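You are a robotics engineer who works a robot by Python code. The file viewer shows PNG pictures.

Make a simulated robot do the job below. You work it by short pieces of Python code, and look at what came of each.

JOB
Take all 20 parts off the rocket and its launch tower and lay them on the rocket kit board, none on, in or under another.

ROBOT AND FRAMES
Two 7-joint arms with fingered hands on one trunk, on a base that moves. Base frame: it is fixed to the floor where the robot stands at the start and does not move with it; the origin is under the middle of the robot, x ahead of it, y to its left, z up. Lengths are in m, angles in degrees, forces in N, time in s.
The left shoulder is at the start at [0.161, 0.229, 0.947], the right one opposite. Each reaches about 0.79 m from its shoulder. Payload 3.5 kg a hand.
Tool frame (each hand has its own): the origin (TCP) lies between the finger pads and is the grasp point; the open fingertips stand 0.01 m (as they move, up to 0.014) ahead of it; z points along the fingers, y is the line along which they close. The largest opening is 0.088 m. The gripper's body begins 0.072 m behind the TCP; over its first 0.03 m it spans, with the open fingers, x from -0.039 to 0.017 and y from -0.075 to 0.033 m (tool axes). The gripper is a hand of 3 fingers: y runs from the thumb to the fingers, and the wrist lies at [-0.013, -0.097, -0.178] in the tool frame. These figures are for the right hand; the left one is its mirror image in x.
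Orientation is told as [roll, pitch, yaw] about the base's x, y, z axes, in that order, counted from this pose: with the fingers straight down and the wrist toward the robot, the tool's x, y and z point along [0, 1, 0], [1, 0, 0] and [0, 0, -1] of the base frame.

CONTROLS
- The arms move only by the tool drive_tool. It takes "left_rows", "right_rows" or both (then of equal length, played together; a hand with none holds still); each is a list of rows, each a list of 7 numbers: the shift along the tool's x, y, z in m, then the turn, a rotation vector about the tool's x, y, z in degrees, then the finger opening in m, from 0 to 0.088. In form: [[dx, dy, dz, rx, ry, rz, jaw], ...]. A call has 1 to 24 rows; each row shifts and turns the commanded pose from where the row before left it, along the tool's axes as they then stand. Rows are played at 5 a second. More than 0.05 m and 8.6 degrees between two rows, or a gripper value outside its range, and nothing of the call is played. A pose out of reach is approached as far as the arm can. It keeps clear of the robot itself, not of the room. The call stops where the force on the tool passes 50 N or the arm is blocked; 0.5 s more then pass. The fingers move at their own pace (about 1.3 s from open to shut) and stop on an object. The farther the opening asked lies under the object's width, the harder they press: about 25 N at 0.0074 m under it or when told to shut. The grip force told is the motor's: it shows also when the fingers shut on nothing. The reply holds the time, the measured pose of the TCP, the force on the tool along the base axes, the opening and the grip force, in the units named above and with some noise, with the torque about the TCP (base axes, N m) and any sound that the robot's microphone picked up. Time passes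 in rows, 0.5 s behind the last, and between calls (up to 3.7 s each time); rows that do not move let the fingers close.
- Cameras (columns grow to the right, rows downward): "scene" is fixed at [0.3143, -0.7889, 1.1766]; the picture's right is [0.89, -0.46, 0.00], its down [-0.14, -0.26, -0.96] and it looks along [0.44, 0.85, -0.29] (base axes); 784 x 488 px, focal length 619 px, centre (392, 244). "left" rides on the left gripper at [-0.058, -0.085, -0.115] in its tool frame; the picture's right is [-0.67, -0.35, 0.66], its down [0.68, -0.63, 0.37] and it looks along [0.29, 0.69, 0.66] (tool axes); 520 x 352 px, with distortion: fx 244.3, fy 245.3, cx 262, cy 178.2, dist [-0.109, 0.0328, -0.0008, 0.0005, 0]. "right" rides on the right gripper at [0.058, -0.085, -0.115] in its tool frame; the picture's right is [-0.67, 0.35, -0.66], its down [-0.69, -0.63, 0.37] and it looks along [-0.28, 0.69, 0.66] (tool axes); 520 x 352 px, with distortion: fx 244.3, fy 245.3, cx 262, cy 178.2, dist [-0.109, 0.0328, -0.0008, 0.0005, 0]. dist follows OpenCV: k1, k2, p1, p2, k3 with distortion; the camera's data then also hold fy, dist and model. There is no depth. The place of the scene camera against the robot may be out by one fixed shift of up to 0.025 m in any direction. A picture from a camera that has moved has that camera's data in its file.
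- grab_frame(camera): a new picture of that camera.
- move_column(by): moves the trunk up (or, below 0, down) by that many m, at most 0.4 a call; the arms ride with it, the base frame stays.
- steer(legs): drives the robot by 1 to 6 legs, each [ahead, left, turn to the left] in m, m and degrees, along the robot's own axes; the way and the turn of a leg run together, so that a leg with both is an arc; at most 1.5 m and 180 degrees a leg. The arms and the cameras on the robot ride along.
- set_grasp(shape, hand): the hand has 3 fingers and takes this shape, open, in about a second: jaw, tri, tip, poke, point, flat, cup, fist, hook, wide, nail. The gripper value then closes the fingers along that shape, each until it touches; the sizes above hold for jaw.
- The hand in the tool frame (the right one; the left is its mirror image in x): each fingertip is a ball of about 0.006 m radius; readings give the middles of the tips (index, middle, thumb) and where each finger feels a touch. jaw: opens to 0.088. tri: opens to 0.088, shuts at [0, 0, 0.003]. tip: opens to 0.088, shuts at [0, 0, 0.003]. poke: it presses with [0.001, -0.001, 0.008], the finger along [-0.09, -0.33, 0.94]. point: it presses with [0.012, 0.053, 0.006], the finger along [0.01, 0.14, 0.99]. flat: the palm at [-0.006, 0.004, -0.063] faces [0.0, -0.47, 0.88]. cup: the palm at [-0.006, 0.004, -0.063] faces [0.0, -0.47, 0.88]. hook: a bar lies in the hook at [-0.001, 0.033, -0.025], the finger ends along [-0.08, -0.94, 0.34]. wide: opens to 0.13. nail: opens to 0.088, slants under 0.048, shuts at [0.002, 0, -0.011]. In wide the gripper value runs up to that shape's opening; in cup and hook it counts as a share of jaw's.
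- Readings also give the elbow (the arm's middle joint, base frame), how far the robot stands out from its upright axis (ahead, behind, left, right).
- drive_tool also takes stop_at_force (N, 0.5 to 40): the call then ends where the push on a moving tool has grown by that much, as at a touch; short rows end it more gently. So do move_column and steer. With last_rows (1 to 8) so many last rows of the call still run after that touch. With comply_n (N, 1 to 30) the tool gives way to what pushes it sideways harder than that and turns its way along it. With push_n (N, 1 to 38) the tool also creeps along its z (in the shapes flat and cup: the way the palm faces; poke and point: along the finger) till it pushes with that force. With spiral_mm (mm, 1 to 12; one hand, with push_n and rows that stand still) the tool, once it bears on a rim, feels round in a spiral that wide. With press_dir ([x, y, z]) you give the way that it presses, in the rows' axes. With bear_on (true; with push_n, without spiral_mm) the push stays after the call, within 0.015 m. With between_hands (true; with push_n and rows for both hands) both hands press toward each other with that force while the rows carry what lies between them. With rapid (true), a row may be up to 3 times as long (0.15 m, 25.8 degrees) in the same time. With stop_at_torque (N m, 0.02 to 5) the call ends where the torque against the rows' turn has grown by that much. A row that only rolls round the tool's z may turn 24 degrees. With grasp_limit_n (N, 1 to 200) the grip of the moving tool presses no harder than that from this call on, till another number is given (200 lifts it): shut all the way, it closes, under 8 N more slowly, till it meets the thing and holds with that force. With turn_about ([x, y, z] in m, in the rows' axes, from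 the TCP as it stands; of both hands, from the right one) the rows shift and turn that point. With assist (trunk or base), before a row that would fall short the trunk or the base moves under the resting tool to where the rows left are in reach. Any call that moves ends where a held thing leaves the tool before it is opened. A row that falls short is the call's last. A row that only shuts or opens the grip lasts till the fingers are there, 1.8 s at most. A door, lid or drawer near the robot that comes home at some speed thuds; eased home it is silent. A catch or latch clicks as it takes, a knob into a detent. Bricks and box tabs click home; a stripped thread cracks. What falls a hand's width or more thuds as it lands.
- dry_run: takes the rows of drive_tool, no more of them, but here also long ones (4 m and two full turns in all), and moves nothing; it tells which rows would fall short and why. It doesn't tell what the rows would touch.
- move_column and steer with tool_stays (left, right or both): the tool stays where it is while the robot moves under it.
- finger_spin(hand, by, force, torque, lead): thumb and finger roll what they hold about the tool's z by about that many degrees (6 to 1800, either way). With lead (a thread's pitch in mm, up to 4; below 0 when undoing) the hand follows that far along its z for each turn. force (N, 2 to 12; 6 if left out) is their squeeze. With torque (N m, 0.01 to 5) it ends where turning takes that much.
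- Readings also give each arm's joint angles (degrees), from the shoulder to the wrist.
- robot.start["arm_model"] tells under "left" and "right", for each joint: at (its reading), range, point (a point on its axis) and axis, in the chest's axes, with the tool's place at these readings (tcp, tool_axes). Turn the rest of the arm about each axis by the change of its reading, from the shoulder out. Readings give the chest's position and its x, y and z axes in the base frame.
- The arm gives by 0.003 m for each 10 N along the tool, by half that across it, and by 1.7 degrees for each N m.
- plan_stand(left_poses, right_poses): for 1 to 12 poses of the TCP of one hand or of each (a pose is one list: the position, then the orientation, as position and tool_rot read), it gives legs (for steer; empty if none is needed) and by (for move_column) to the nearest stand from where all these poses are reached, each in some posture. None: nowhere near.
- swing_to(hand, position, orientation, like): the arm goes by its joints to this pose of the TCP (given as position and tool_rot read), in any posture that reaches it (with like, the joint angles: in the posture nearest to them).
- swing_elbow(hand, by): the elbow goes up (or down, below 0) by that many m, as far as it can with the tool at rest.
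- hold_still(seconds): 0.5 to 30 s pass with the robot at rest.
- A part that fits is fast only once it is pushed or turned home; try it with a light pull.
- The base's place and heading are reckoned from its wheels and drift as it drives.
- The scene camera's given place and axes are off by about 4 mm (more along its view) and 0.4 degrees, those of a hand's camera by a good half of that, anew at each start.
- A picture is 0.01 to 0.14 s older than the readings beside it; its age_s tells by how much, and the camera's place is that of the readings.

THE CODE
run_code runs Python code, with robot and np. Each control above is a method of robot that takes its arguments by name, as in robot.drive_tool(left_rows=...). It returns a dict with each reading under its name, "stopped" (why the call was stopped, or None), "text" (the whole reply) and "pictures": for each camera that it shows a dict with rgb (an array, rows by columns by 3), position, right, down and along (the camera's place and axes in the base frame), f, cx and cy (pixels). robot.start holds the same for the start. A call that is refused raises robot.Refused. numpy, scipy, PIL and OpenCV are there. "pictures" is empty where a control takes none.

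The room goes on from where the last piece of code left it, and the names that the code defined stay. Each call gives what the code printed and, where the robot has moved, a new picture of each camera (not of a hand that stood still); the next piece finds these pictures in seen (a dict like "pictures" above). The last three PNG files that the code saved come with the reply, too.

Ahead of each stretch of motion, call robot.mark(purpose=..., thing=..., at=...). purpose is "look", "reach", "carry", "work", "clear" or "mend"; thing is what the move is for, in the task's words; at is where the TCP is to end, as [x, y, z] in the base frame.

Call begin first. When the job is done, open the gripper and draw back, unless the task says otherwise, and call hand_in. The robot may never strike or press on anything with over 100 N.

Request:
begin()

```text
The code runs in /workdir/runs/start0.
time: 0.0
left_position: [0.5009, 0.2544, 1.1343]
left_tool_rot: [0.0, 0.1, 0.0]
left_force: [-0.4, -0.7, 0.6]
left_moment: [0.02, 0.0, -0.01]
left_finger_gap: 0.0877
left_grasp_force: 0.1
left_shape: jaw
left_fingertips: [[-0.005, 0.049, 0.0017], [0.0087, 0.0498, 0.0026], [0.0002, -0.0494, 0.0007]]
left_joint angles: [153.2, 83.5, -64.8, 95.0, 155.7, -143.4, 103.7]
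left_elbow: [0.3002, 0.445, 1.1113]
right_position: [0.4806, -0.1991, 1.1371]
right_tool_rot: [0.0, 0.1, 0.0]
right_force: [0.0, -1.1, 0.4]
right_moment: [-0.01, -0.04, 0.01]
right_finger_gap: 0.0875
right_grasp_force: 0.0
right_shape: jaw
right_fingertips: [[0.005, 0.0485, 0.0015], [-0.0087, 0.0501, 0.0031], [-0.0002, -0.05, 0.0014]]
right_joint angles: [170.2, 79.6, -84.2, 98.2, -120.5, 130.9, -172.5]
right_elbow: [0.2785, -0.4225, 1.1494]
trunk travel left (down, up): [-0.04, 0.415]
robot x, y, heading: [0.0024, -0.001, -0.0]
stands out: [0.564, 0.248, 0.514, 0.488]
chest position: [0.1063, -0.0008, 0.9333]
chest axes: [[0.8987, -0.0001, -0.4385], [0.0, 1.0, -0.0002], [0.4385, 0.0001, 0.8987]]
at 0 s; pictures: scene, right, left
```

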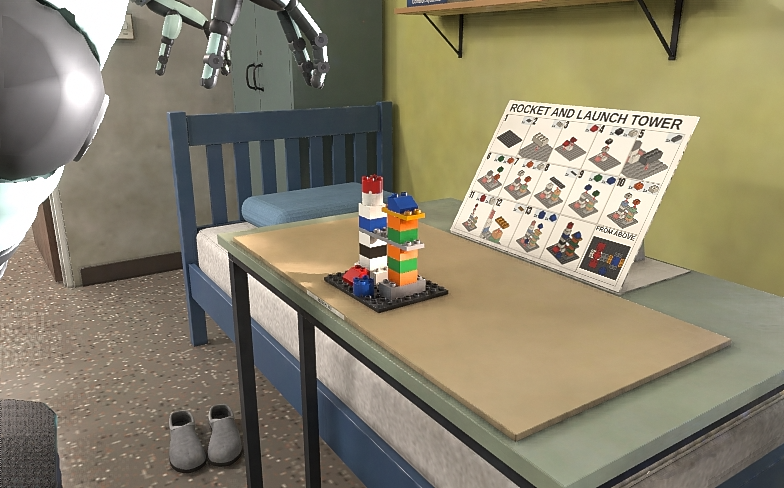

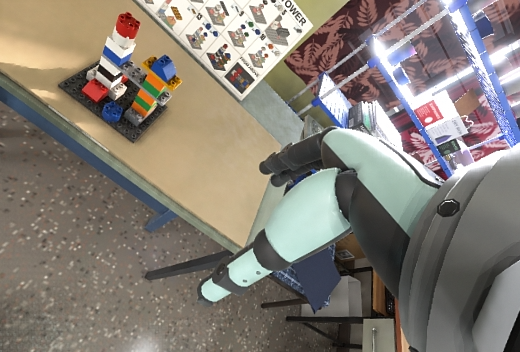

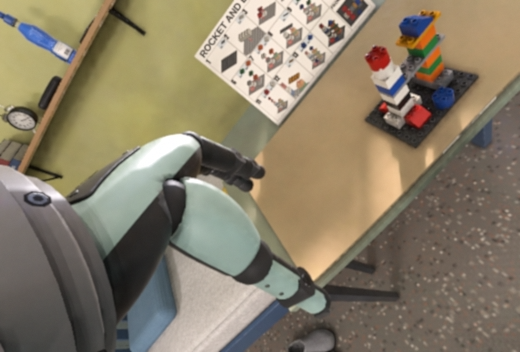

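```python
import cv2, json
from PIL import Image
print(robot.start.keys())
P=robot.start['pictures']
for k,v in P.items():
    print(k,{a:(b if a!='rgb' else b.shape) for a,b in v.items()})
print(robot.start['arm_model'])
def crop(im,x0,y0,x1,y1,s,name):
    c=cv2.resize(im[y0:y1,x0:x1],None,fx=s,fy=s,interpolation=cv2.INTER_CUBIC)
    Image.fromarray(c).save(name)
crop(P['scene']['rgb'],300,160,470,325,6,'a.png')
crop(P['scene']['rgb'],440,90,710,300,5,'b.png')
crop(P['right']['rgb'],40,0,200,150,6,'c.png')
```

```text
dict_keys(['stopped', 'text', 'time', 'left_position', 'left_tool_rot', 'left_force', 'left_moment', 'left_finger_gap', 'left_grasp_force', 'left_shape', 'left_fingertips', 'left_joint angles', 'left_elbow', 'right_position', 'right_tool_rot', 'right_force', 'right_moment', 'right_finger_gap', 'right_grasp_force', 'right_shape', 'right_fingertips', 'right_joint angles', 'right_elbow', 'trunk travel left (down, up)', 'robot x, y, heading', 'stands out', 'chest position', 'chest axes', 'pictures', 'arm_model'])
scene {'position': array([ 0.3143, -0.7889,  1.1766]), 'right': array([ 0.8873, -0.4612,  0.    ]), 'down': array([-0.1353, -0.2604, -0.956 ]), 'along': array([ 0.4409,  0.8482, -0.2935]), 'f': 619.1, 'cx': 392.0, 'cy': 244.0, 'age_s': 0.052, 'rgb': (488, 784, 3)}
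right {'position': array([ 0.3947, -0.1411,  1.2519]), 'right': array([ 0.3505, -0.6703,  0.6541]), 'down': array([-0.6313, -0.6849, -0.3637]), 'along': array([ 0.6918, -0.2854, -0.6633]), 'f': 244.3, 'cx': 262.0, 'cy': 178.2, 'fy': 245.3, 'dist': array([-0.109 ,  0.0328, -0.0008,  0.0005,  0.    ]), 'model': 'radial', 'age_s': 0.03, 'rgb': (352, 520, 3)}
left {'position': array([0.4145, 0.1975, 1.247 ]), 'right': array([-0.3494, -0.6718, -0.6531]), 'down': array([-0.6301,  0.6844, -0.3669]), 'along': array([ 0.6935,  0.2834, -0.6624]), 'f': 244.3, 'cx': 262.0, 'cy': 178.2, 'fy': 245.3, 'dist': array([-0.109 ,  0.0328, -0.0008,  0.0005,  0.    ]), 'model': 'radial', 'age_s': 0.027, 'rgb': (352, 520, 3)}
{'left': {'at': [153.24, 83.55, -64.76, 95.02, 155.66, -143.35, 103.74], 'range': [[-66.0, 170.0], [-23.0, 147.0], [-147.0, 147.0], [2.0, 144.0], [-164.0, 164.0], [-164.0, 164.0], [-172.0, 172.0]], 'point': [[0.0353, 0.1729, -0.0002], [0.044, 0.2291, 0.0358], [0.0601, 0.2986, 0.0913], [0.0972, 0.4428, 0.2433], [0.0998, 0.4005, 0.3293], [0.0946, 0.267, 0.4705], [0.1437, 0.267, 0.4457]], 'axis': [[0.0015, -0.9553, -0.2957], [-0.895, -0.1332, 0.4258], [-0.1775, -0.7693, -0.6137], [0.984, -0.146, -0.1016], [0.0269, 0.687, -0.7262], [-0.8257, 0.2048, -0.5257], [-0.8927, -0.0002, 0.4506]], 'slides': [False, False, False, False, False, False, False], 'tcp': [0.26, 0.2543, 0.3538], 'tool_axes': [[-0.0006, 1.0, -0.0007], [0.8971, 0.0009, 0.4418], [0.4417, -0.0004, -0.8971]]}, 'right': {'at': [170.21, 79.61, -84.2, 98.15, -120.52, 130.89, -172.5], 'range': [[-66.0, 170.0], [-23.0, 147.0], [-147.0, 147.0], [2.0, 144.0], [-164.0, 164.0], [-164.0, 164.0], [-172.0, 172.0]], 'point': [[0.0353, -0.1732, -0.0003], [0.0385, -0.2289, 0.0375], [0.0453, -0.2932, 0.1006], [0.0626, -0.423, 0.2683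], [0.0682, -0.3677, 0.3464], [0.0751, -0.213, 0.464], [0.1242, -0.213, 0.4391]], 'axis': [[-0.0013, -0.9554, 0.2954], [0.9862, -0.0502, -0.1578], [0.0755, -0.712, 0.6981], [-0.996, -0.0209, 0.0864], [0.0357, 0.7957, 0.6046], [0.3952, 0.8587, -0.3262], [0.8924, 0.0004, -0.4512]], 'slides': [False, False, False, False, False, False, False], 'tcp': [0.2405, -0.2003, 0.3471], 'tool_axes': [[-0.0002, 1.0, 0.0003], [0.8974, 0.0001, 0.4411], [0.4411, 0.0004, -0.8974]]}}
at 0 s; pictures: a.png, b.png, c.png
```

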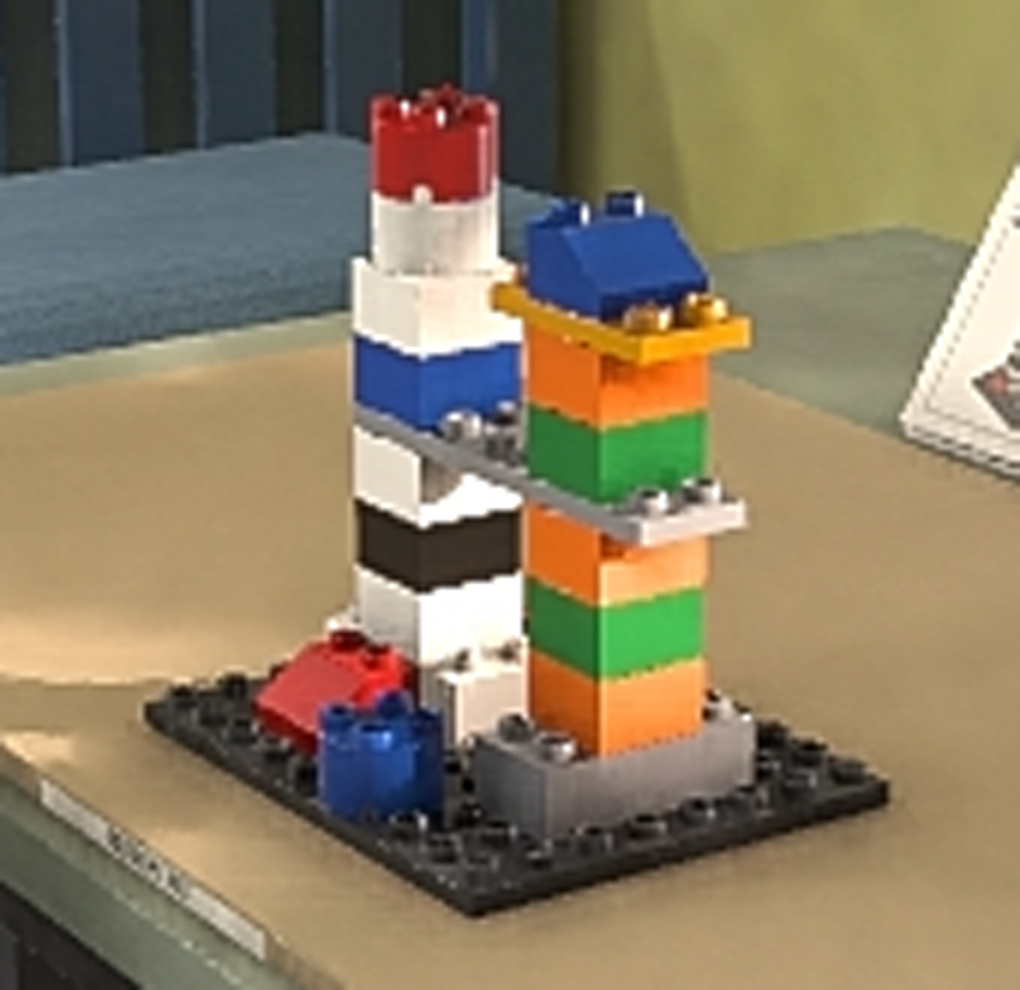

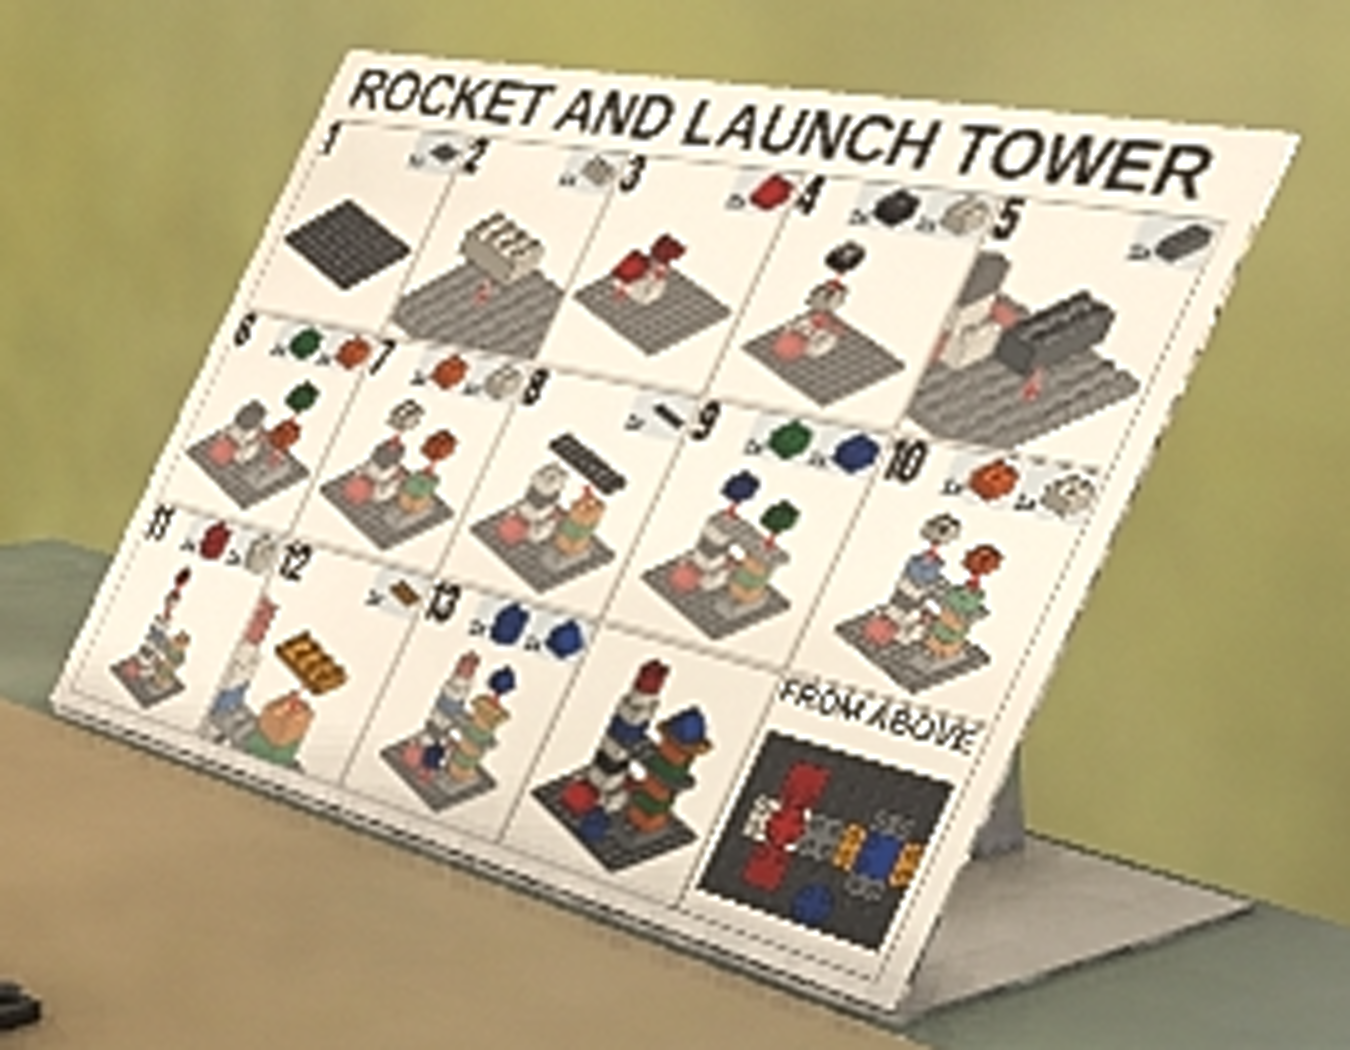

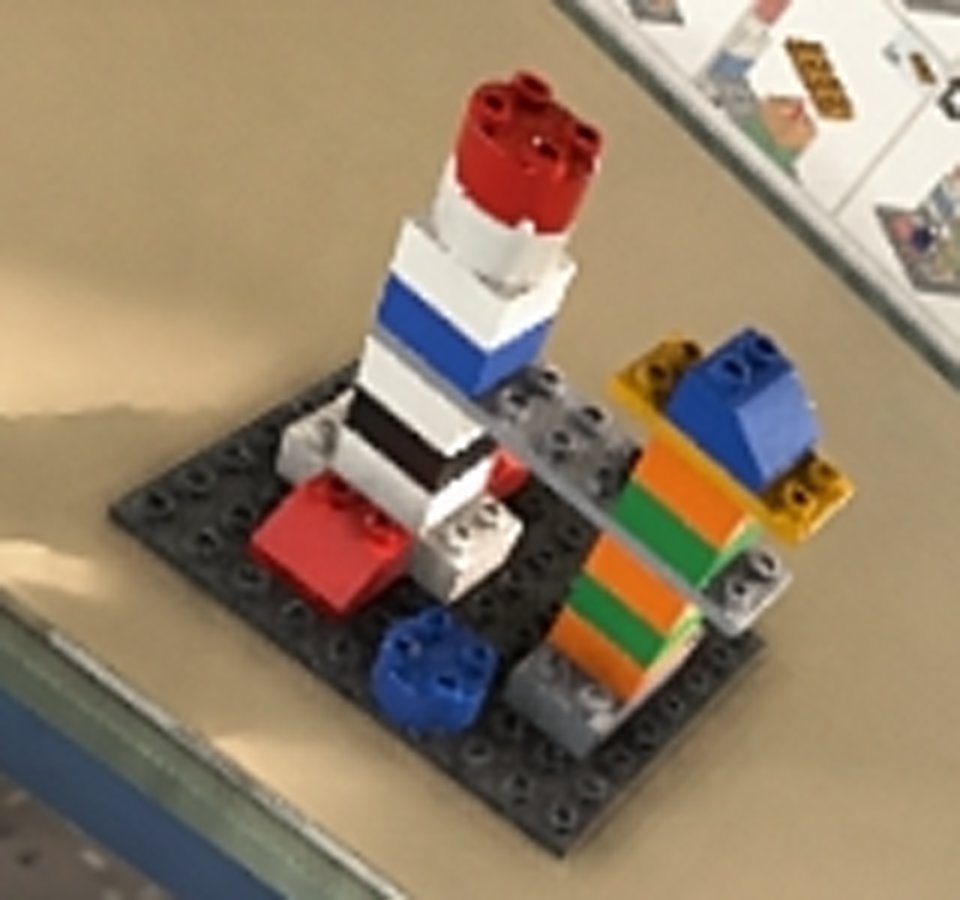

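```python
from scipy.spatial.transform import Rotation as Rot
from scipy.optimize import least_squares
def K_(c):
    return np.array([[c['f'],0,c['cx']],[0,c.get('fy',c['f']),c['cy']],[0,0,1.]]), np.array(c.get('dist',np.zeros(5)),float)
def Rc(c):
    M=np.array([c['right'],c['down'],c['along']],float); u,s,vt=np.linalg.svd(M); return u@vt
def proj(c,X):
    X=np.atleast_2d(np.array(X,float)); K,d=K_(c)
    Xc=(X-c['position'])@Rc(c).T
    x=Xc[:,0]/Xc[:,2]; y=Xc[:,1]/Xc[:,2]; r2=x*x+y*y
    k=1+d[0]*r2+d[1]*r2**2+d[4]*r2**3
    xd=x*k+2*d[2]*x*y+d[3]*(r2+2*x*x); yd=y*k+d[2]*(r2+2*y*y)+2*d[3]*x*y
    return np.c_[K[0,0]*xd+K[0,2],K[1,1]*yd+K[1,2]]
def ray(c,uv):
    K,d=K_(c)
    p=cv2.undistortPointsIter(np.array(uv,float).reshape(1,1,2),K,d,None,None,(cv2.TERM_CRITERIA_COUNT,50,0)).ravel()
    v=Rc(c).T@np.array([p[0],p[1],1]); return v/np.linalg.norm(v)
def onz(c,uv,z):
    v=ray(c,uv); return c['position']+v*(z-c['position'][2])/v[2]
def tri(obs):
    A=np.zeros((3,3));b=np.zeros(3)
    for c,uv in obs:
        v=ray(c,uv);M=np.eye(3)-np.outer(v,v);A+=M;b+=M@c['position']
    X=np.linalg.solve(A,b)
    return X,[np.round(proj(c,X)[0]-uv,1) for c,uv in obs]
P0={k:dict(v) for k,v in P.items()}
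crop(P['left']['rgb'],350,0,500,155,6,'a.png')
# rectify sheet
g=[robot.grab_frame(camera='scene') for i in range(8)]
print(g[0].keys())
ims=[x['pictures']['scene']['rgb'].astype(float) for x in g]
S0=np.mean(ims,0).astype(np.uint8)
src=np.float32([[440+350/5,90+50/5],[440+1300/5,90+135/5],[440+900/5,90+1010/5],[440+52/5,90+705/5]])
H=cv2.getPerspectiveTransform(src,np.float32([[0,0],[1400,0],[1400,1000],[0,1000]]))
Image.fromarray(cv2.warpPerspective(S0,H,(1400,1000),flags=cv2.INTER_CUBIC)).save('b.png')
crop(S0,300,160,470,325,6,'c.png')
```

```text
dict_keys(['stopped', 'text', 'taken', 'pictures'])
at 0 s; pictures: a.png, b.png, c.png
```

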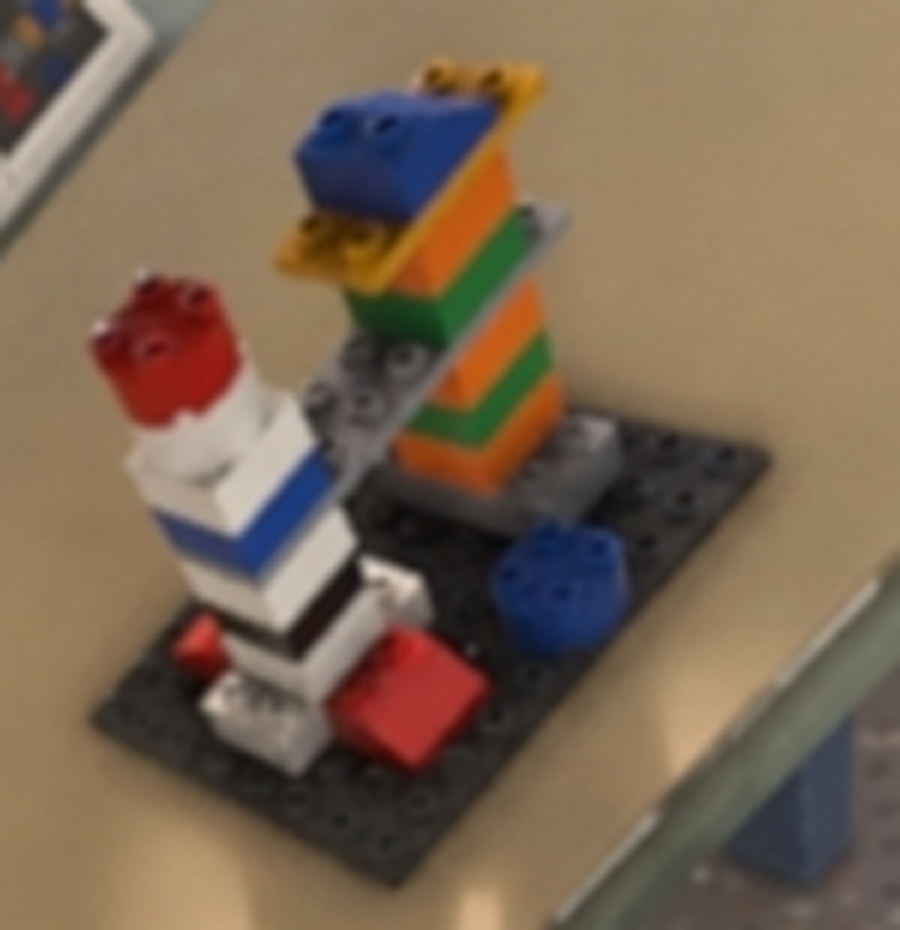

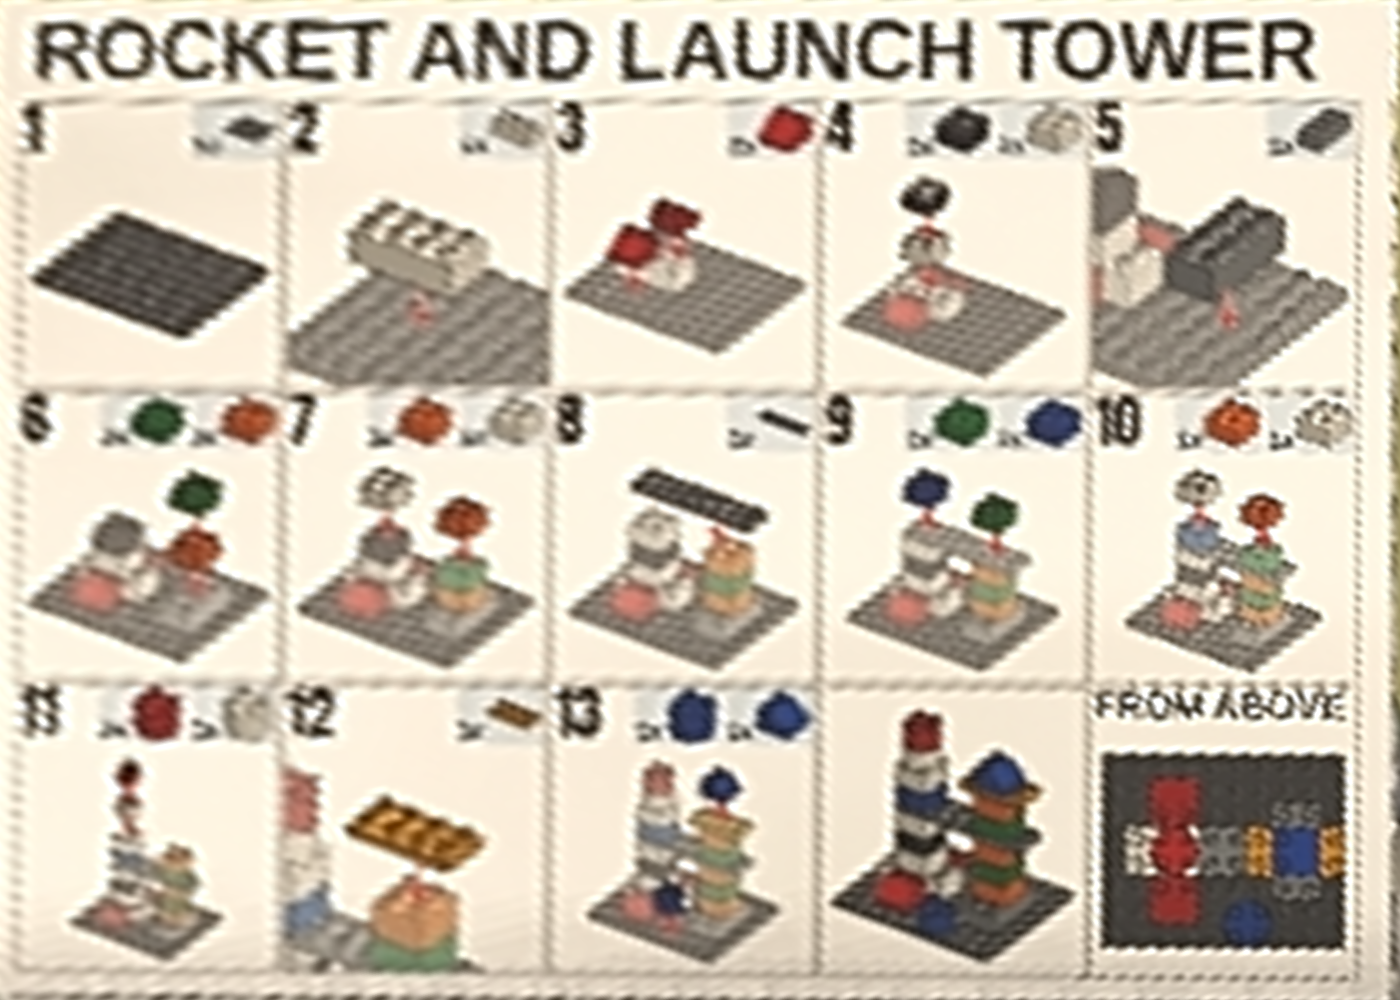

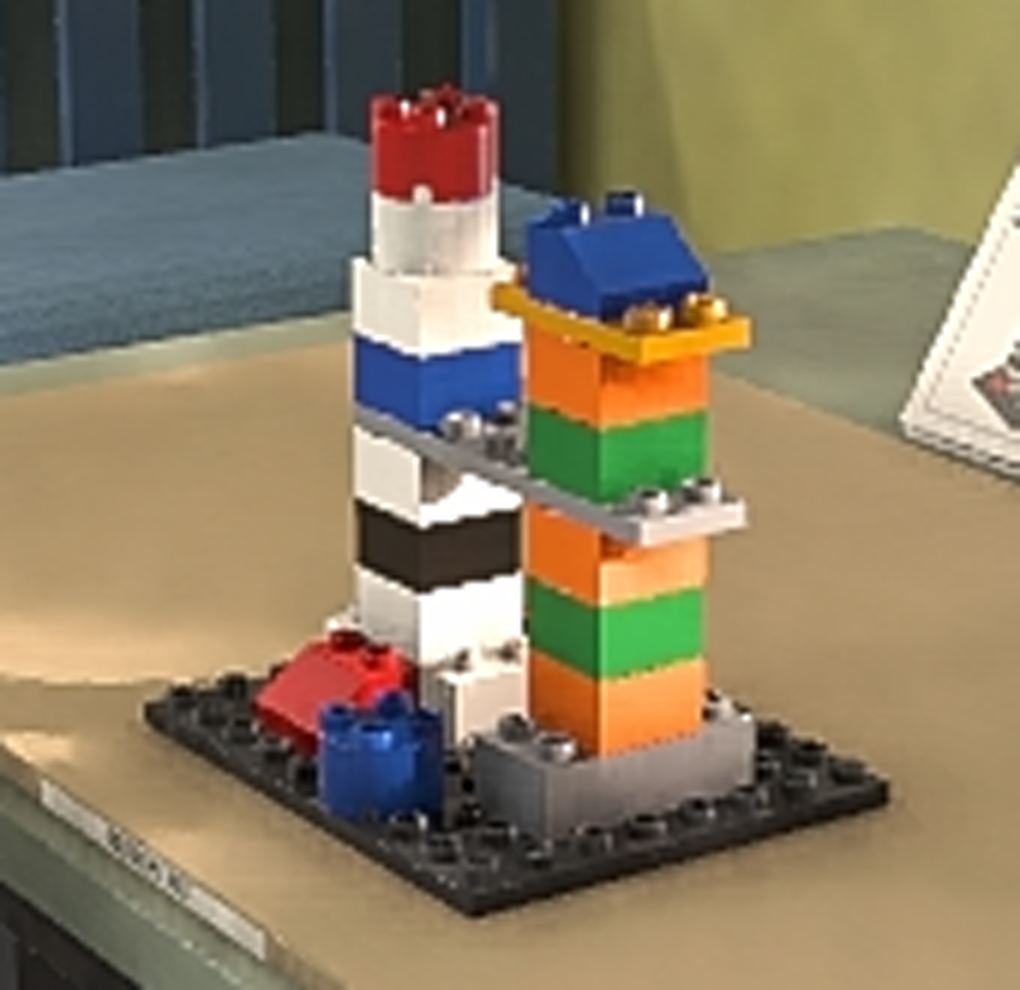

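```python
def cp(X,Y,x0,y0,s=6): return np.array([x0+(X+.5)/s-.5,y0+(Y+.5)/s-.5])
s=lambda X,Y:(P0['scene'],cp(X,Y,300,160))
r=lambda X,Y:(P0['right'],cp(X,Y,40,0))
l=lambda X,Y:(P0['left'],cp(X,Y,350,0))
pts={'NL':[s(146,706),r(110,510),l(397,878)],'NR':[s(475,897),r(562,846),l(770,455)],
'FR':[s(888,783),r(765,642)],
'whiteTopNL':[s(353,260),r(407,217),l(218,492)],'whiteTopNR':[s(420,277),r(503,302),l(295,394)],
'yellowNL':[s(492,287),r(612,375),l(380,278)],'yellowNR':[s(641,342),r(797,533),l(546,72)]}
for k,v in pts.items():
    print(k,tri(v)[0].round(4),tri(v)[1], 'hands only', tri(v[1:])[0].round(4) if len(v)==3 else '')
```

```text
NL [0.6422 0.0933 0.8278] [array([-4.1,  3.6]), array([ 0.6, -2.1]), array([-1.3, -3.1])] hands only [0.6414 0.0943 0.8203]
NR [ 0.6642 -0.0581  0.8255] [array([-5.5,  4. ]), array([ 1.3, -0.8]), array([-2.8, -3. ])] hands only [ 0.6604 -0.0573  0.8226]
FR [ 0.7904 -0.0442  0.8276] [array([-3.7,  3.3]), array([ 2.9, -1.9])] hands only 
whiteTopNL [0.6935 0.0692 0.9465] [array([-4.6,  5.8]), array([ 1. , -2.6]), array([-2.2, -4.7])] hands only [0.6928 0.0701 0.9389]
whiteTopNR [0.6975 0.0393 0.9473] [array([-5.2,  6.4]), array([ 1.9, -2.7]), array([-2.2, -4.6])] hands only [0.6959 0.0402 0.94  ]
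yellowNL [0.7018 0.0071 0.9517] [array([-5.4,  6.2]), array([ 1.9, -1.8]), array([-2.8, -4.7])] hands only [0.699  0.008  0.9458]
yellowNR [ 0.7106 -0.0534  0.9513] [array([-5.5,  6.1]), array([ 2.2, -1.4]), array([-2.8, -4.2])] hands only [ 0.7069 -0.0525  0.9469]
at 0 s; pictures: none, as the robot has not moved
```

```python
# model coords: (col, row, nbricks, nplates) ; z from plate top
obs=[('scene',(146,706),(0,0,0,0)),('scene',(475,897),(10,0,0,0)),('scene',(888,783),(10,8,0,0)),
('scene',(475,917),(10,0,0,-1)),('scene',(888,802),(10,8,0,-1)),
('scene',(353,260),(2,3,6,1)),('scene',(420,277),(4,3,6,1)),('scene',(492,287),(6,3,6,2)),('scene',(641,342),(10,3,6,2)),('scene',(750,319),(10,5,6,2)),
('scene',(641,362),(10,3,6,1)),('scene',(640,525),(10,3,4,1)),('scene',(745,500),(10,5,4,1)),('scene',(640,545),(10,3,4,0)),
('scene',(601,757),(9,3,1,0)),('scene',(601,680),(9,3,2,0)),('scene',(601,605),(9,3,3,0)),('scene',(550,768),(9,2,1,0)),('scene',(753,715),(9,6,1,0)),
('scene',(420,595),(4,3,2,0)),('scene',(420,527),(4,3,3,0)),('scene',(420,357),(4,3,5,1)),
('right',(110,510),(0,0,0,0)),('right',(562,846),(10,0,0,0)),('right',(765,642),(10,8,0,0)),
('right',(407,217),(2,3,6,1)),('right',(503,302),(4,3,6,1)),('right',(576,262),(4,5,6,1)),('right',(612,375),(6,3,6,2)),('right',(797,533),(10,3,6,2)),('right',(853,488),(10,5,6,2)),
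('right',(490,350),(4,3,5,1)),('right',(428,495),(4,3,2,0)),('right',(628,702),(9,3,1,0)),('right',(648,667),(9,3,2,0)),
('left',(397,878),(0,0,0,0)),('left',(770,455),(10,0,0,0)),('left',(93,717),(0,8,0,0)),
('left',(218,492),(2,3,6,1)),('left',(295,394),(4,3,6,1)),('left',(128,458),(2,5,6,1)),('left',(380,278),(6,3,6,2)),('left',(546,72),(10,3,6,2)),('left',(277,255),(6,5,6,2)),
('left',(238,540),(2,3,5,1)),('left',(297,660),(2,3,2,0)),('left',(490,492),(7,3,1,0))]
off={'scene':(300,160),'right':(40,0),'left':(350,0)}
def W(q,c,r_,nb,npl):
    x,y,z,yaw,p,h,hp=q[:7]
    ea=np.array([np.sin(yaw),-np.cos(yaw),0]); eb=np.array([np.cos(yaw),np.sin(yaw),0])
    return np.array([x,y,z])+ea*(c-5)*p+eb*(r_-4)*p+np.array([0,0,nb*h+npl*hp])
def adj(c,d):
    c=dict(c); c['position']=c['position']+d[:3]; R=Rot.from_rotvec(d[3:6]).as_matrix()
    for k in('right','down','along'): c[k]=R@c[k]
    return c
def res(q,fixp=None):
    cams={'scene':adj(P0['scene'],q[7:13]),'right':adj(P0['right'],q[13:19]),'left':adj(P0['left'],q[19:25])}
    o=[]
    for k,uv,m in obs: o+=list((proj(cams[k],W(q,*m))[0]-cp(*uv,*off[k]))/0.5)
    o+=list(q[7:10]/0.015)+list(q[10:13]/np.radians(.3))
    for i in(13,19): o+=list(q[i:i+3]/0.0015)+list(q[i+3:i+6]/np.radians(.2))
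    if fixp: o.append((q[4]-fixp)/1e-6)
    return np.array(o)
q0=np.r_[0.71,0.02,0.82,0.13,0.016,0.0192,0.005,np.zeros(18)]
for fp in (None,0.016):
    f=least_squares(res,q0,args=(fp,)); q=f.x
    print(f.cost,q[:7].round(4),np.degrees(q[3]));print(q[7:].reshape(3,6).round(4)); print(np.abs(f.fun[:2*len(obs)]).max()*.5)
```

```text
32.38912274567616 [0.7156 0.0265 0.8169 0.1298 0.0156 0.0192 0.0052] 7.4377604587518364
[[-0.0025  0.0163 -0.019  -0.0024  0.0007 -0.0018]
 [-0.001  -0.0003 -0.0004 -0.0013  0.0017 -0.0007]
 [ 0.001   0.0002  0.0006  0.0015  0.0008  0.0036]]
1.0535081139275064
37.662876555142134 [0.7235 0.0264 0.8056 0.1301 0.016  0.0197 0.0054] 7.455591284991164
[[-0.0048 -0.0042 -0.0212 -0.0027  0.0008 -0.0018]
 [-0.0011 -0.0024 -0.0004 -0.0042  0.0024 -0.0037]
 [ 0.0011  0.0025  0.0006  0.0042  0.0011  0.0064]]
0.9987495717243178
at 0 s; pictures: none, as the robot has not moved
```

```python
f=least_squares(res,q0,args=(None,)); q=f.x
SC=adj(P0['scene'],q[7:13])
zb=q[2]-q[6]
for n,uv in dict(NR=(516,436),FR=(731,338),NL=(232,236),FLish=(358,216),sheetR=(620,292),sheetL=(450,231),footR=(691,271)).items():
    print(n,onz(SC,uv,zb).round(3))
for n,uv in dict(tabNL=(218,234),tabNR=(560,487)).items(): print(n,onz(SC,uv,zb-.006).round(3))
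crop(S0,100,0,360,120,4,'a.png')
crop(S0,200,190,784,488,2,'b.png')
R0=np.array([[0,1,0],[1,0,0],[0,0,-1.]]).T
def R_of(rpy): return Rot.from_euler('xyz',rpy,degrees=True).as_matrix()@R0
def rpy_of(R): return Rot.from_matrix(R@R0.T).as_euler('xyz',degrees=True)
AM=robot.start['arm_model']
def fk(h,j,cpos,cax):
    m=AM[h]; R=np.eye(3); t=np.zeros(3); pts=[]
    for i in range(7):
        p=np.array(m['point'][i]); a=np.array(m['axis'][i]); a=a/np.linalg.norm(a)
        pts.append(R@p+t)
        Ri=Rot.from_rotvec(a*np.radians(j[i]-m['at'][i])).as_matrix()
        t=t+R@(p-Ri@p); R=R@Ri
    C=np.array(cax).T
    return C@(R@np.array(m['tcp'])+t)+cpos, C@R@np.array(m['tool_axes']).T, [C@p+cpos for p in pts]
st=robot.start
for h in('left','right'):
    p,R,pp=fk(h,st[h+'_joint angles'],np.array(st['chest position']),st['chest axes']); print(p.round(4),rpy_of(R).round(1),np.round(pp,3))
```

```text
NR [ 0.649 -0.379  0.812]
FR [ 1.024 -0.338  0.812]
NL [0.574 0.41  0.812]
FLish [0.859 0.438 0.812]
sheetR [ 1.021 -0.159  0.812]
sheetL [0.975 0.242 0.812]
footR [ 1.199 -0.145  0.812]
tabNL [0.557 0.458 0.806]
tabNR [ 0.642 -0.448  0.806]
[0.4953 0.2534 1.1368] [ 0.1 -0.1 -0. ] [[0.138 0.172 0.918]
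 [0.162 0.228 0.946]
 [0.2   0.298 0.989]
 [0.301 0.442 1.109]
 [0.341 0.4   1.185]
 [0.398 0.266 1.314]
 [0.431 0.266 1.27 ]]
[ 0.4745 -0.2009  1.1396] [-0.  -0.1  0. ] [[ 0.138 -0.174  0.918]
 [ 0.157 -0.23   0.95 ]
 [ 0.191 -0.294  1.004]
 [ 0.28  -0.424  1.147]
 [ 0.32  -0.368  1.215]
 [ 0.377 -0.214  1.317]
 [ 0.41  -0.214  1.273]]
at 0 s; pictures: a.png, b.png
```

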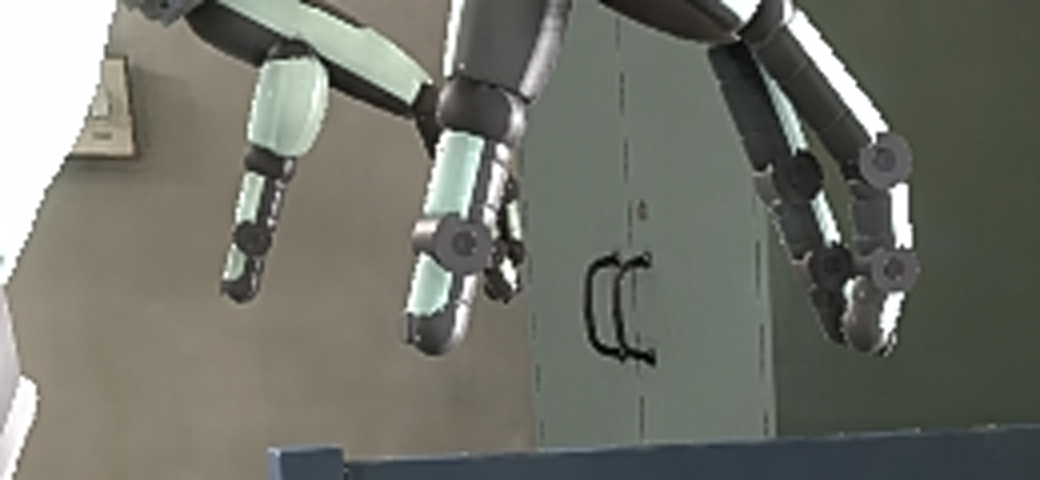

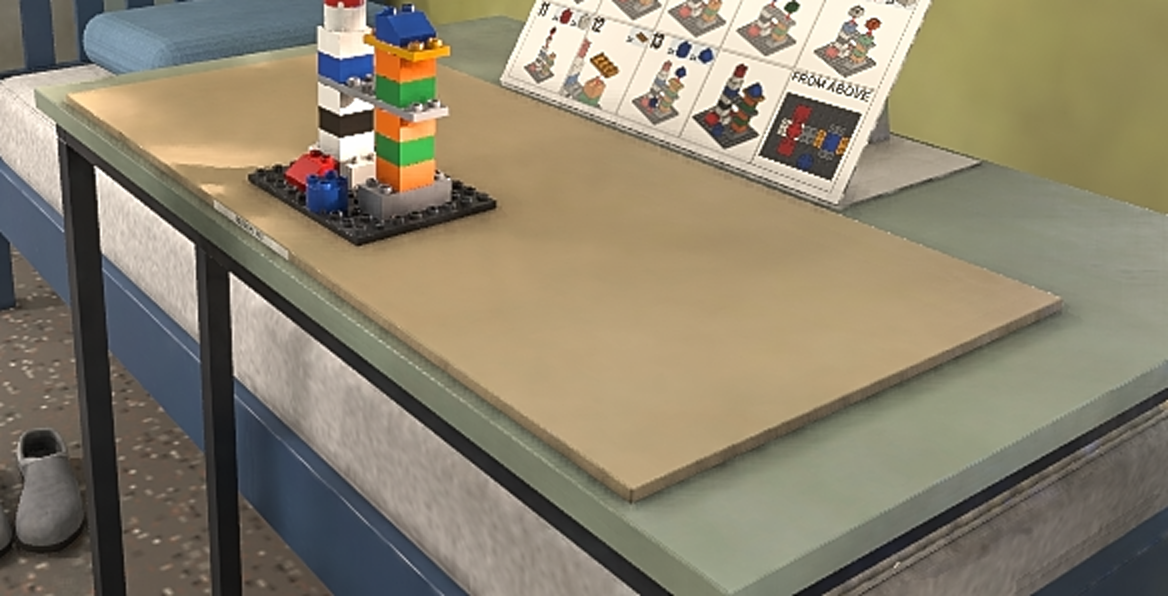

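```python
yaw=np.degrees(q[3])
RP=[list(W(q,3,4,7.5,1))+[0,0,yaw],list(W(q,3,4,7.5,1)+[0,0,.05])+[0,0,yaw],list(W(q,8,4,.5,0))+[0,0,yaw],list(W(q,3,6,.5,0))+[0,0,yaw],
    [0.69,-0.13,0.825,0,0,yaw],[0.70,-0.33,0.825,0,0,yaw],[0.88,-0.12,0.825,0,0,yaw],[0.89,-0.31,0.825,0,0,yaw]]
LP=[list(W(q,3,4,6.5,1))+[-65,0,yaw],list(W(q,8,4,5.5,1))+[-60,0,yaw],list(W(q,3,4,.5,0))+[-50,0,yaw],list(W(q,8,4,.5,0))+[-55,0,yaw],list(W(q,8,4,2.5,0))+[-65,0,yaw]]
RP=[[float(x) for x in p] for p in RP];LP=[[float(x) for x in p] for p in LP]
print(robot.plan_stand(left_poses=LP,right_poses=RP))
print(robot.plan_stand(left_poses=LP))
print(robot.plan_stand(right_poses=RP[:6]))
cur=dict(st)
def pose(h,rd=None):
    rd=rd or cur
    return np.array(rd[h+'_position']),R_of(rd[h+'_tool_rot'])
def rel(p0,R0_,p1,R1,g):
    return [float(x) for x in np.r_[R0_.T@(np.array(p1)-p0),Rot.from_matrix(R0_.T@R1).as_rotvec(degrees=True),g]]
def dry(h,poses):
    p,R=pose(h);rows=[]
    for P_ in poses:
        R1=R_of(P_[3:]);rows.append(rel(p,R,P_[:3],R1,.06));p,R=np.array(P_[:3]),R1
    return robot.dry_run(**{h+'_rows':rows})['text']
print(dry('right',RP));print(dry('left',LP))
```

```text
{'stopped': None, 'text': 'legs: [[0.225, 0.0, 0.0]]\nby: 0.0', 'legs': [[0.225, 0.0, 0.0]], 'by': 0.0, 'pictures': {}}
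{'stopped': None, 'text': 'legs: []\nby: 0.0', 'legs': [], 'by': 0.0, 'pictures': {}}
{'stopped': None, 'text': 'legs: [[0.15, 0.0, 0.0]]\nby: 0.0', 'legs': [[0.15, 0.0, 0.0]], 'by': 0.0, 'pictures': {}}
right hand would fall short: row 7, 8 (row 7: joint 7 at its end (1 is at the shoulder); short by 0.116 m and 0.0 degrees; no clear posture reaches the last pose from here; it does with the base 0.1 m ahead and 0.0 to the left; with assist the robot looks for a place from which the rows are in reach)
right fingertips at the last pose, as now bent (base frame): [[0.936, -0.3, 0.825], [0.939, -0.313, 0.824], [0.838, -0.317, 0.826]]
every row is in reach
left fingertips at the last pose, as now bent (base frame): [[0.769, -0.017, 0.871], [0.769, -0.012, 0.858], [0.67, -0.027, 0.867]]
at 0 s; pictures: scene
```

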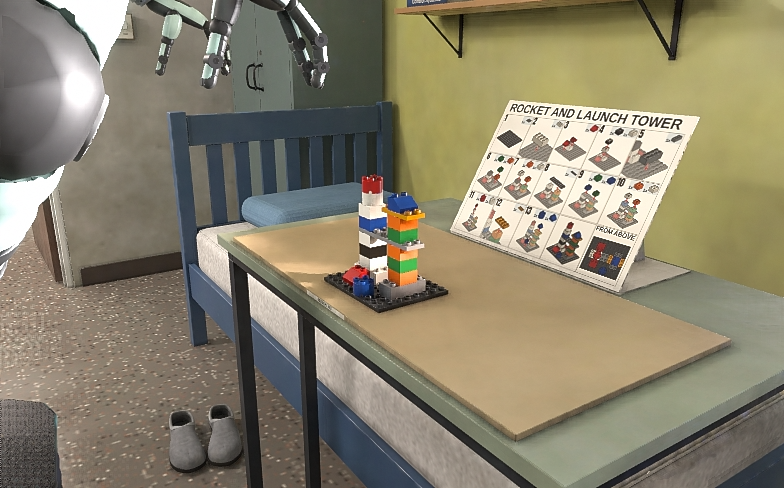

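```python
def ik(h,p,R,j0,cpos,cax,w=0.002):
    rg=np.array(AM[h]['range']); mid=rg.mean(1); hw=(rg[:,1]-rg[:,0])/2
    def f(j):
        pp,RR,_=fk(h,j,cpos,cax)
        return np.r_[(pp-p)*10,Rot.from_matrix(RR.T@R).as_rotvec()*3,w*10*((j-mid)/hw)**3]
    s_=least_squares(f,np.clip(j0,rg[:,0]+.1,rg[:,1]-.1),bounds=(rg[:,0],rg[:,1]),x_scale=50,max_nfev=60)
    return s_.x,np.linalg.norm(s_.fun[:6]),np.min(np.minimum(s_.x-rg[:,0],rg[:,1]-s_.x))
rng=np.random.default_rng(0)
cax=st['chest axes']
for dx in(0.12,0.2):
  cpos=np.array(st['chest position'])+[dx,0,0]
  print('dx',dx)
  for h,PP in(('right',RP),('left',LP)):
    j=np.array(st[h+'_joint angles'])
    for P_ in PP:
        j,e,m=ik(h,np.array(P_[:3]),R_of(P_[3:]),j,cpos,cax); print(h,np.round(P_[:4],2),j.round(0),round(e,3),round(m),fk(h,j,cpos,cax)[2][3].round(2))
cpos=np.array(st['chest position'])+[0.18,0,0]
rg=np.array(AM['right']['range'])
for i in range(14):
    j,e,m=ik('right',np.array(RP[0][:3]),R_of(RP[0][3:]),rng.uniform(rg[:,0],rg[:,1]),cpos,cax)
    if e<.01: print(j.round(0),round(m),fk('right',j,cpos,cax)[2][3].round(2))
```

```text
dx 0.12
right [0.71 0.06 0.97 0.  ] [ 148.   39.  -86.   86. -120.   96. -137.] 0.0 22 [ 0.53 -0.24  1.11]
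right [0.71 0.06 1.02 0.  ] [ 152.   38.  -84.   78. -118.  101. -145.] 0.0 18 [ 0.52 -0.23  1.13]
right [ 0.72 -0.02  0.83  0.  ] [ 136.   52.  -95.  107. -130.   81. -119.] 0.0 34 [ 0.55 -0.32  1.06]
right [0.74 0.06 0.83 0.  ] [ 138.   36.  -97.   90. -125.   79. -120.] 0.0 32 [ 0.56 -0.23  1.06]
right [ 0.69 -0.13  0.82  0.  ] [ 129.   74.  -89.  124. -133.   82. -126.] 0.0 20 [ 0.5  -0.42  1.04]
right [ 0.7  -0.33  0.82  0.  ] [ 101.  104.  -68.  119. -115.   67. -159.] 0.0 13 [ 0.37 -0.51  1.01]
right [ 0.88 -0.12  0.82  0.  ] [ 129.   51.  -98.   71. -111.   64. -151.] 0.0 21 [ 0.56 -0.32  1.03]
right [ 0.89 -0.31  0.82  0.  ] [ 131.   69. -111.   70.  -90.   51. -172.] 0.108 0 [ 0.51 -0.41  1.04]
left [ 7.1e-01  6.0e-02  9.5e-01 -6.5e+01] [ 75.  56. -17. 124.  79. -76. 123.] 0.0 20 [0.5  0.42 0.84]
left [ 7.2e-01 -2.0e-02  9.3e-01 -6.0e+01] [ 79.  32. -18. 118.  71. -98. 124.] 0.0 26 [0.54 0.31 0.79]
left [  0.71   0.06   0.83 -50.  ] [ 63.  42. -16. 125.  71. -91. 112.] 0.0 19 [0.48 0.38 0.75]
left [ 7.2e-01 -2.0e-02  8.3e-01 -5.5e+01] [ 65.  24. -19. 119.  59. -94. 111.] 0.0 25 [0.5  0.29 0.72]
left [ 7.2e-01 -2.0e-02  8.6e-01 -6.5e+01] [ 65.  22. -14. 121.  59. -88. 112.] 0.0 23 [0.49 0.29 0.71]
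dx 0.2
right [0.71 0.06 0.97 0.  ] [ 150.   42.  -80.  101. -123.  105. -127.] 0.0 20 [ 0.6  -0.25  1.13]
right [0.71 0.06 1.02 0.  ] [ 154.   42.  -78.   94. -121.  109. -136.] 0.0 16 [ 0.59 -0.25  1.14]
right [ 0.72 -0.02  0.83  0.  ] [ 138.   54.  -92.  124. -134.   90. -110.] 0.0 20 [ 0.62 -0.32  1.07]
right [0.74 0.06 0.83 0.  ] [ 141.   38.  -94.  107. -130.   88. -109.] 0.0 29 [ 0.63 -0.24  1.08]
right [ 0.69 -0.13  0.82  0.  ] [ 128.   78.  -83.  141. -137.   93. -119.] 0.0 3 [ 0.56 -0.44  1.04]
right [ 0.7  -0.33  0.82  0.  ] [  62.  126.  -34.  133. -102.   50. -150.] 0.0 11 [ 0.37 -0.5   1.07]
right [ 0.88 -0.12  0.82  0.  ] [ 130.   62.  -96.   97. -122.   70. -137.] 0.0 35 [ 0.61 -0.37  1.04]
right [ 0.89 -0.31  0.82  0.  ] [ 121.   85.  -91.   93. -110.   62. -164.] 0.0 8 [ 0.54 -0.47  1.02]
left [ 7.1e-01  6.0e-02  9.5e-01 -6.5e+01] [ 71.  57. -11. 141.  82. -88. 138.] 0.0 3 [0.57 0.43 0.83]
left [ 7.2e-01 -2.0e-02  9.3e-01 -6.0e+01] [  79.   34.  -20.  135.   76. -111.  143.] 0.0 9 [0.62 0.32 0.79]
left [  0.71   0.06   0.83 -50.  ] [  57.   42.  -14.  142.   74. -104.  125.] 0.0 2 [0.54 0.39 0.73]
left [ 7.2e-01 -2.0e-02  8.3e-01 -5.5e+01] [  59.   19.  -20.  136.   60. -110.  122.] 0.0 8 [0.55 0.28 0.69]
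left [ 7.2e-01 -2.0e-02  8.6e-01 -6.5e+01] [  58.   18.  -16.  137.   59. -104.  122.] 0.0 7 [0.55 0.27 0.68]
[ 150.   42.  -82.   98. -122.  103. -130.] 20 [ 0.59 -0.25  1.12]
[ 150.   42.  -82.   98. -122.  103. -130.] 20 [ 0.59 -0.25  1.12]
[ 141.   40.  -71.   98.  121. -115.  120.] 29 [ 0.61 -0.25  1.09]
at 0 s; pictures: none, as the robot has not moved
```

```python
for uv in[(0,351),(100,351),(200,351),(0,250),(146,275),(345,320)]: print(uv,onz(P0['right'],uv,0).round(2))
for uv in[(519,351),(400,351),(398,297),(375,268),(485,145)]: print(uv,onz(P0['left'],uv,0).round(2))
print(onz(SC,(308,318),.785).round(2),onz(SC,(238,262),.785).round(2),onz(SC,(198,345),0).round(2),onz(SC,(200,470),0).round(2))
for dx,dz,tilt in((0.14,0.2,20),(0.14,0.3,15),(0.2,0.3,15)):
  cpos=np.array(st['chest position'])+[dx,0,dz]; cax=Rot.from_euler('y',tilt,degrees=True).as_matrix().T
  print('dx',dx,dz)
  for h,PP in(('right',RP),('left',LP)):
    j=np.array(st[h+'_joint angles'])
    for P_ in PP:
        j,e,m=ik(h,np.array(P_[:3]),R_of(P_[3:]),j,cpos,cax); print(h,np.round(P_[:3],2),j.round(0),round(e,3),round(m),fk(h,j,cpos,cax)[2][3].round(2))
```

```text
(0, 351) [ 0.24 -0.16  0.  ]
(100, 351) [ 0.35 -0.43  0.  ]
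(200, 351) [ 0.54 -0.84  0.  ]
(0, 250) [0.45 0.09 0.  ]
(146, 275) [ 0.68 -0.4   0.  ]
(345, 320) [ 1.23 -1.95  0.  ]
(519, 351) [0.27 0.23 0.  ]
(400, 351) [0.41 0.57 0.  ]
(398, 297) [0.58 0.44 0.  ]
(375, 268) [0.73 0.44 0.  ]
(485, 145) [ 0.85 -0.28  0.  ]
[0.59 0.03 0.78] [0.56 0.33 0.78] [0.68 1.66 0.  ] [0.52 0.83 0.  ]
dx 0.14 0.2
right [0.71 0.06 0.97] [ 132.   33. -102.  103. -131.   75. -101.] 0.0 33 [ 0.58 -0.23  1.26]
right [0.71 0.06 1.02] [ 135.   36.  -98.  103. -127.   80. -109.] 0.0 35 [ 0.57 -0.24  1.28]
right [ 0.72 -0.02  0.83] [ 116.   37. -113.  107. -153.   67.  -87.] 0.0 11 [ 0.6  -0.27  1.18]
right [0.74 0.06 0.83] [ 120.   22. -114.   90. -141.   63.  -89.] 0.0 23 [ 0.6  -0.19  1.18]
right [ 0.69 -0.13  0.82] [ 119.   54. -124.  123. -164.   62.  -80.] 0.027 0 [ 0.57 -0.36  1.21]
right [ 0.7  -0.33  0.82] [  65.   92.  -70.  119. -149.   45. -128.] 0.0 15 [ 0.41 -0.52  1.14]
right [ 0.88 -0.12  0.82] [ 107.   43. -108.   73. -127.   43. -122.] 0.0 37 [ 0.6  -0.31  1.14]
right [ 0.89 -0.31  0.82] [  98.   62. -103.   69. -103.   31. -155.] 0.0 17 [ 0.55 -0.41  1.13]
left [0.71 0.06 0.95] [ 37.  40. -20. 125.  52. -55. 100.] 0.0 19 [0.41 0.4  0.9 ]
left [ 0.72 -0.02  0.93] [ 41.  20. -24. 118.  43. -70.  97.] 0.0 26 [0.43 0.3  0.86]
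left [0.71 0.06 0.83] [ 29.  27. -21. 115.  45. -61.  81.] 0.0 29 [0.37 0.35 0.85]
left [ 0.72 -0.02  0.83] [ 36.  21. -30. 108.  33. -55.  89.] 0.0 36 [0.4  0.31 0.85]
left [ 0.72 -0.02  0.86] [ 34.  21. -27. 111.  37. -48.  88.] 0.0 33 [0.4  0.31 0.85]
dx 0.14 0.3
right [0.71 0.06 0.97] [ 121.   23. -113.  100. -140.   66.  -86.] 0.0 24 [ 0.6  -0.19  1.32]
right [0.71 0.06 1.02] [ 125.   28. -108.  102. -135.   69.  -92.] 0.0 29 [ 0.59 -0.21  1.35]
right [ 0.72 -0.02  0.83] [ 101.   26. -119.   94. -162.   62.  -78.] 0.0 2 [ 0.61 -0.24  1.21]
right [0.74 0.06 0.83] [ 103.   12. -119.   76. -148.   57.  -82.] 0.0 16 [ 0.6  -0.17  1.2 ]
right [ 0.69 -0.13  0.82] [ 106.   39. -130.  106. -164.   53.  -71.] 0.302 0 [ 0.6  -0.3   1.25]
right [ 0.7  -0.33  0.82] [  42.   75.  -60.  106. -161.   43. -129.] 0.0 3 [ 0.41 -0.51  1.15]
right [ 0.88 -0.12  0.82] [  91.   31. -109.   57. -130.   33. -117.] 0.0 34 [ 0.6  -0.28  1.17]
right [ 0.89 -0.31  0.82] [  82.   49. -101.   52.  -97.   21. -160.] 0.001 12 [ 0.56 -0.38  1.16]
left [0.71 0.06 0.95] [ 22.  29. -22. 113.  51. -41.  75.] 0.0 31 [0.36 0.37 0.96]
left [ 0.72 -0.02  0.93] [ 30.  21. -31. 106.  33. -46.  87.] 0.0 38 [0.4  0.31 0.95]
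left [0.71 0.06 0.83] [ 23.  27. -31.  98.  37. -37.  72.] 0.0 46 [0.36 0.35 0.95]
left [ 0.72 -0.02  0.83] [ 29.  19. -37.  90.  25. -31.  82.] 0.0 42 [0.39 0.31 0.95]
left [ 0.72 -0.02  0.86] [ 28.  20. -35.  94.  32. -25.  78.] 0.0 43 [0.38 0.32 0.95]
dx 0.2 0.3
right [0.71 0.06 0.97] [ 125.   21. -114.  111. -144.   72.  -75.] 0.0 20 [ 0.65 -0.18  1.34]
right [0.71 0.06 1.02] [ 129.   26. -108.  113. -139.   75.  -82.] 0.0 25 [ 0.64 -0.2   1.36]
right [ 0.72 -0.02  0.83] [ 116.   13. -138.  105. -164.   59.  -47.] 0.001 0 [ 0.66 -0.16  1.27]
right [0.74 0.06 0.83] [ 107.   10. -122.   89. -154.   64.  -71.] 0.0 10 [ 0.66 -0.15  1.22]
right [ 0.69 -0.13  0.82] [ 118.   22. -144.  115. -164.   57.  -47.] 0.501 0 [ 0.66 -0.2   1.29]
right [ 0.7  -0.33  0.82] [   9.   63.  -21.  115. -164.   56. -157.] 0.035 0 [ 0.37 -0.5   1.07]
right [ 0.88 -0.12  0.82] [  90.   40. -106.   79. -152.   45. -102.] 0.0 12 [ 0.65 -0.32  1.18]
right [ 0.89 -0.31  0.82] [  79.   60.  -99.   75. -135.   25. -126.] 0.0 29 [ 0.59 -0.43  1.18]
left [0.71 0.06 0.95] [ 11.  27. -21. 123.  47. -45.  75.] 0.0 21 [0.36 0.36 0.95]
left [ 0.72 -0.02  0.93] [ 20.  19. -32. 117.  28. -50.  89.] 0.0 27 [0.4  0.32 0.94]
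left [0.71 0.06 0.83] [ 13.  26. -30. 109.  31. -39.  73.] 0.0 35 [0.36 0.36 0.95]
left [ 0.72 -0.02  0.83] [ 19.  19. -37. 101.  18. -35.  84.] 0.0 42 [0.39 0.31 0.93]
left [ 0.72 -0.02  0.86] [ 17.  20. -35. 104.  25. -28.  80.] 0.0 40 [0.39 0.32 0.93]
at 0 s; pictures: none, as the robot has not moved
```

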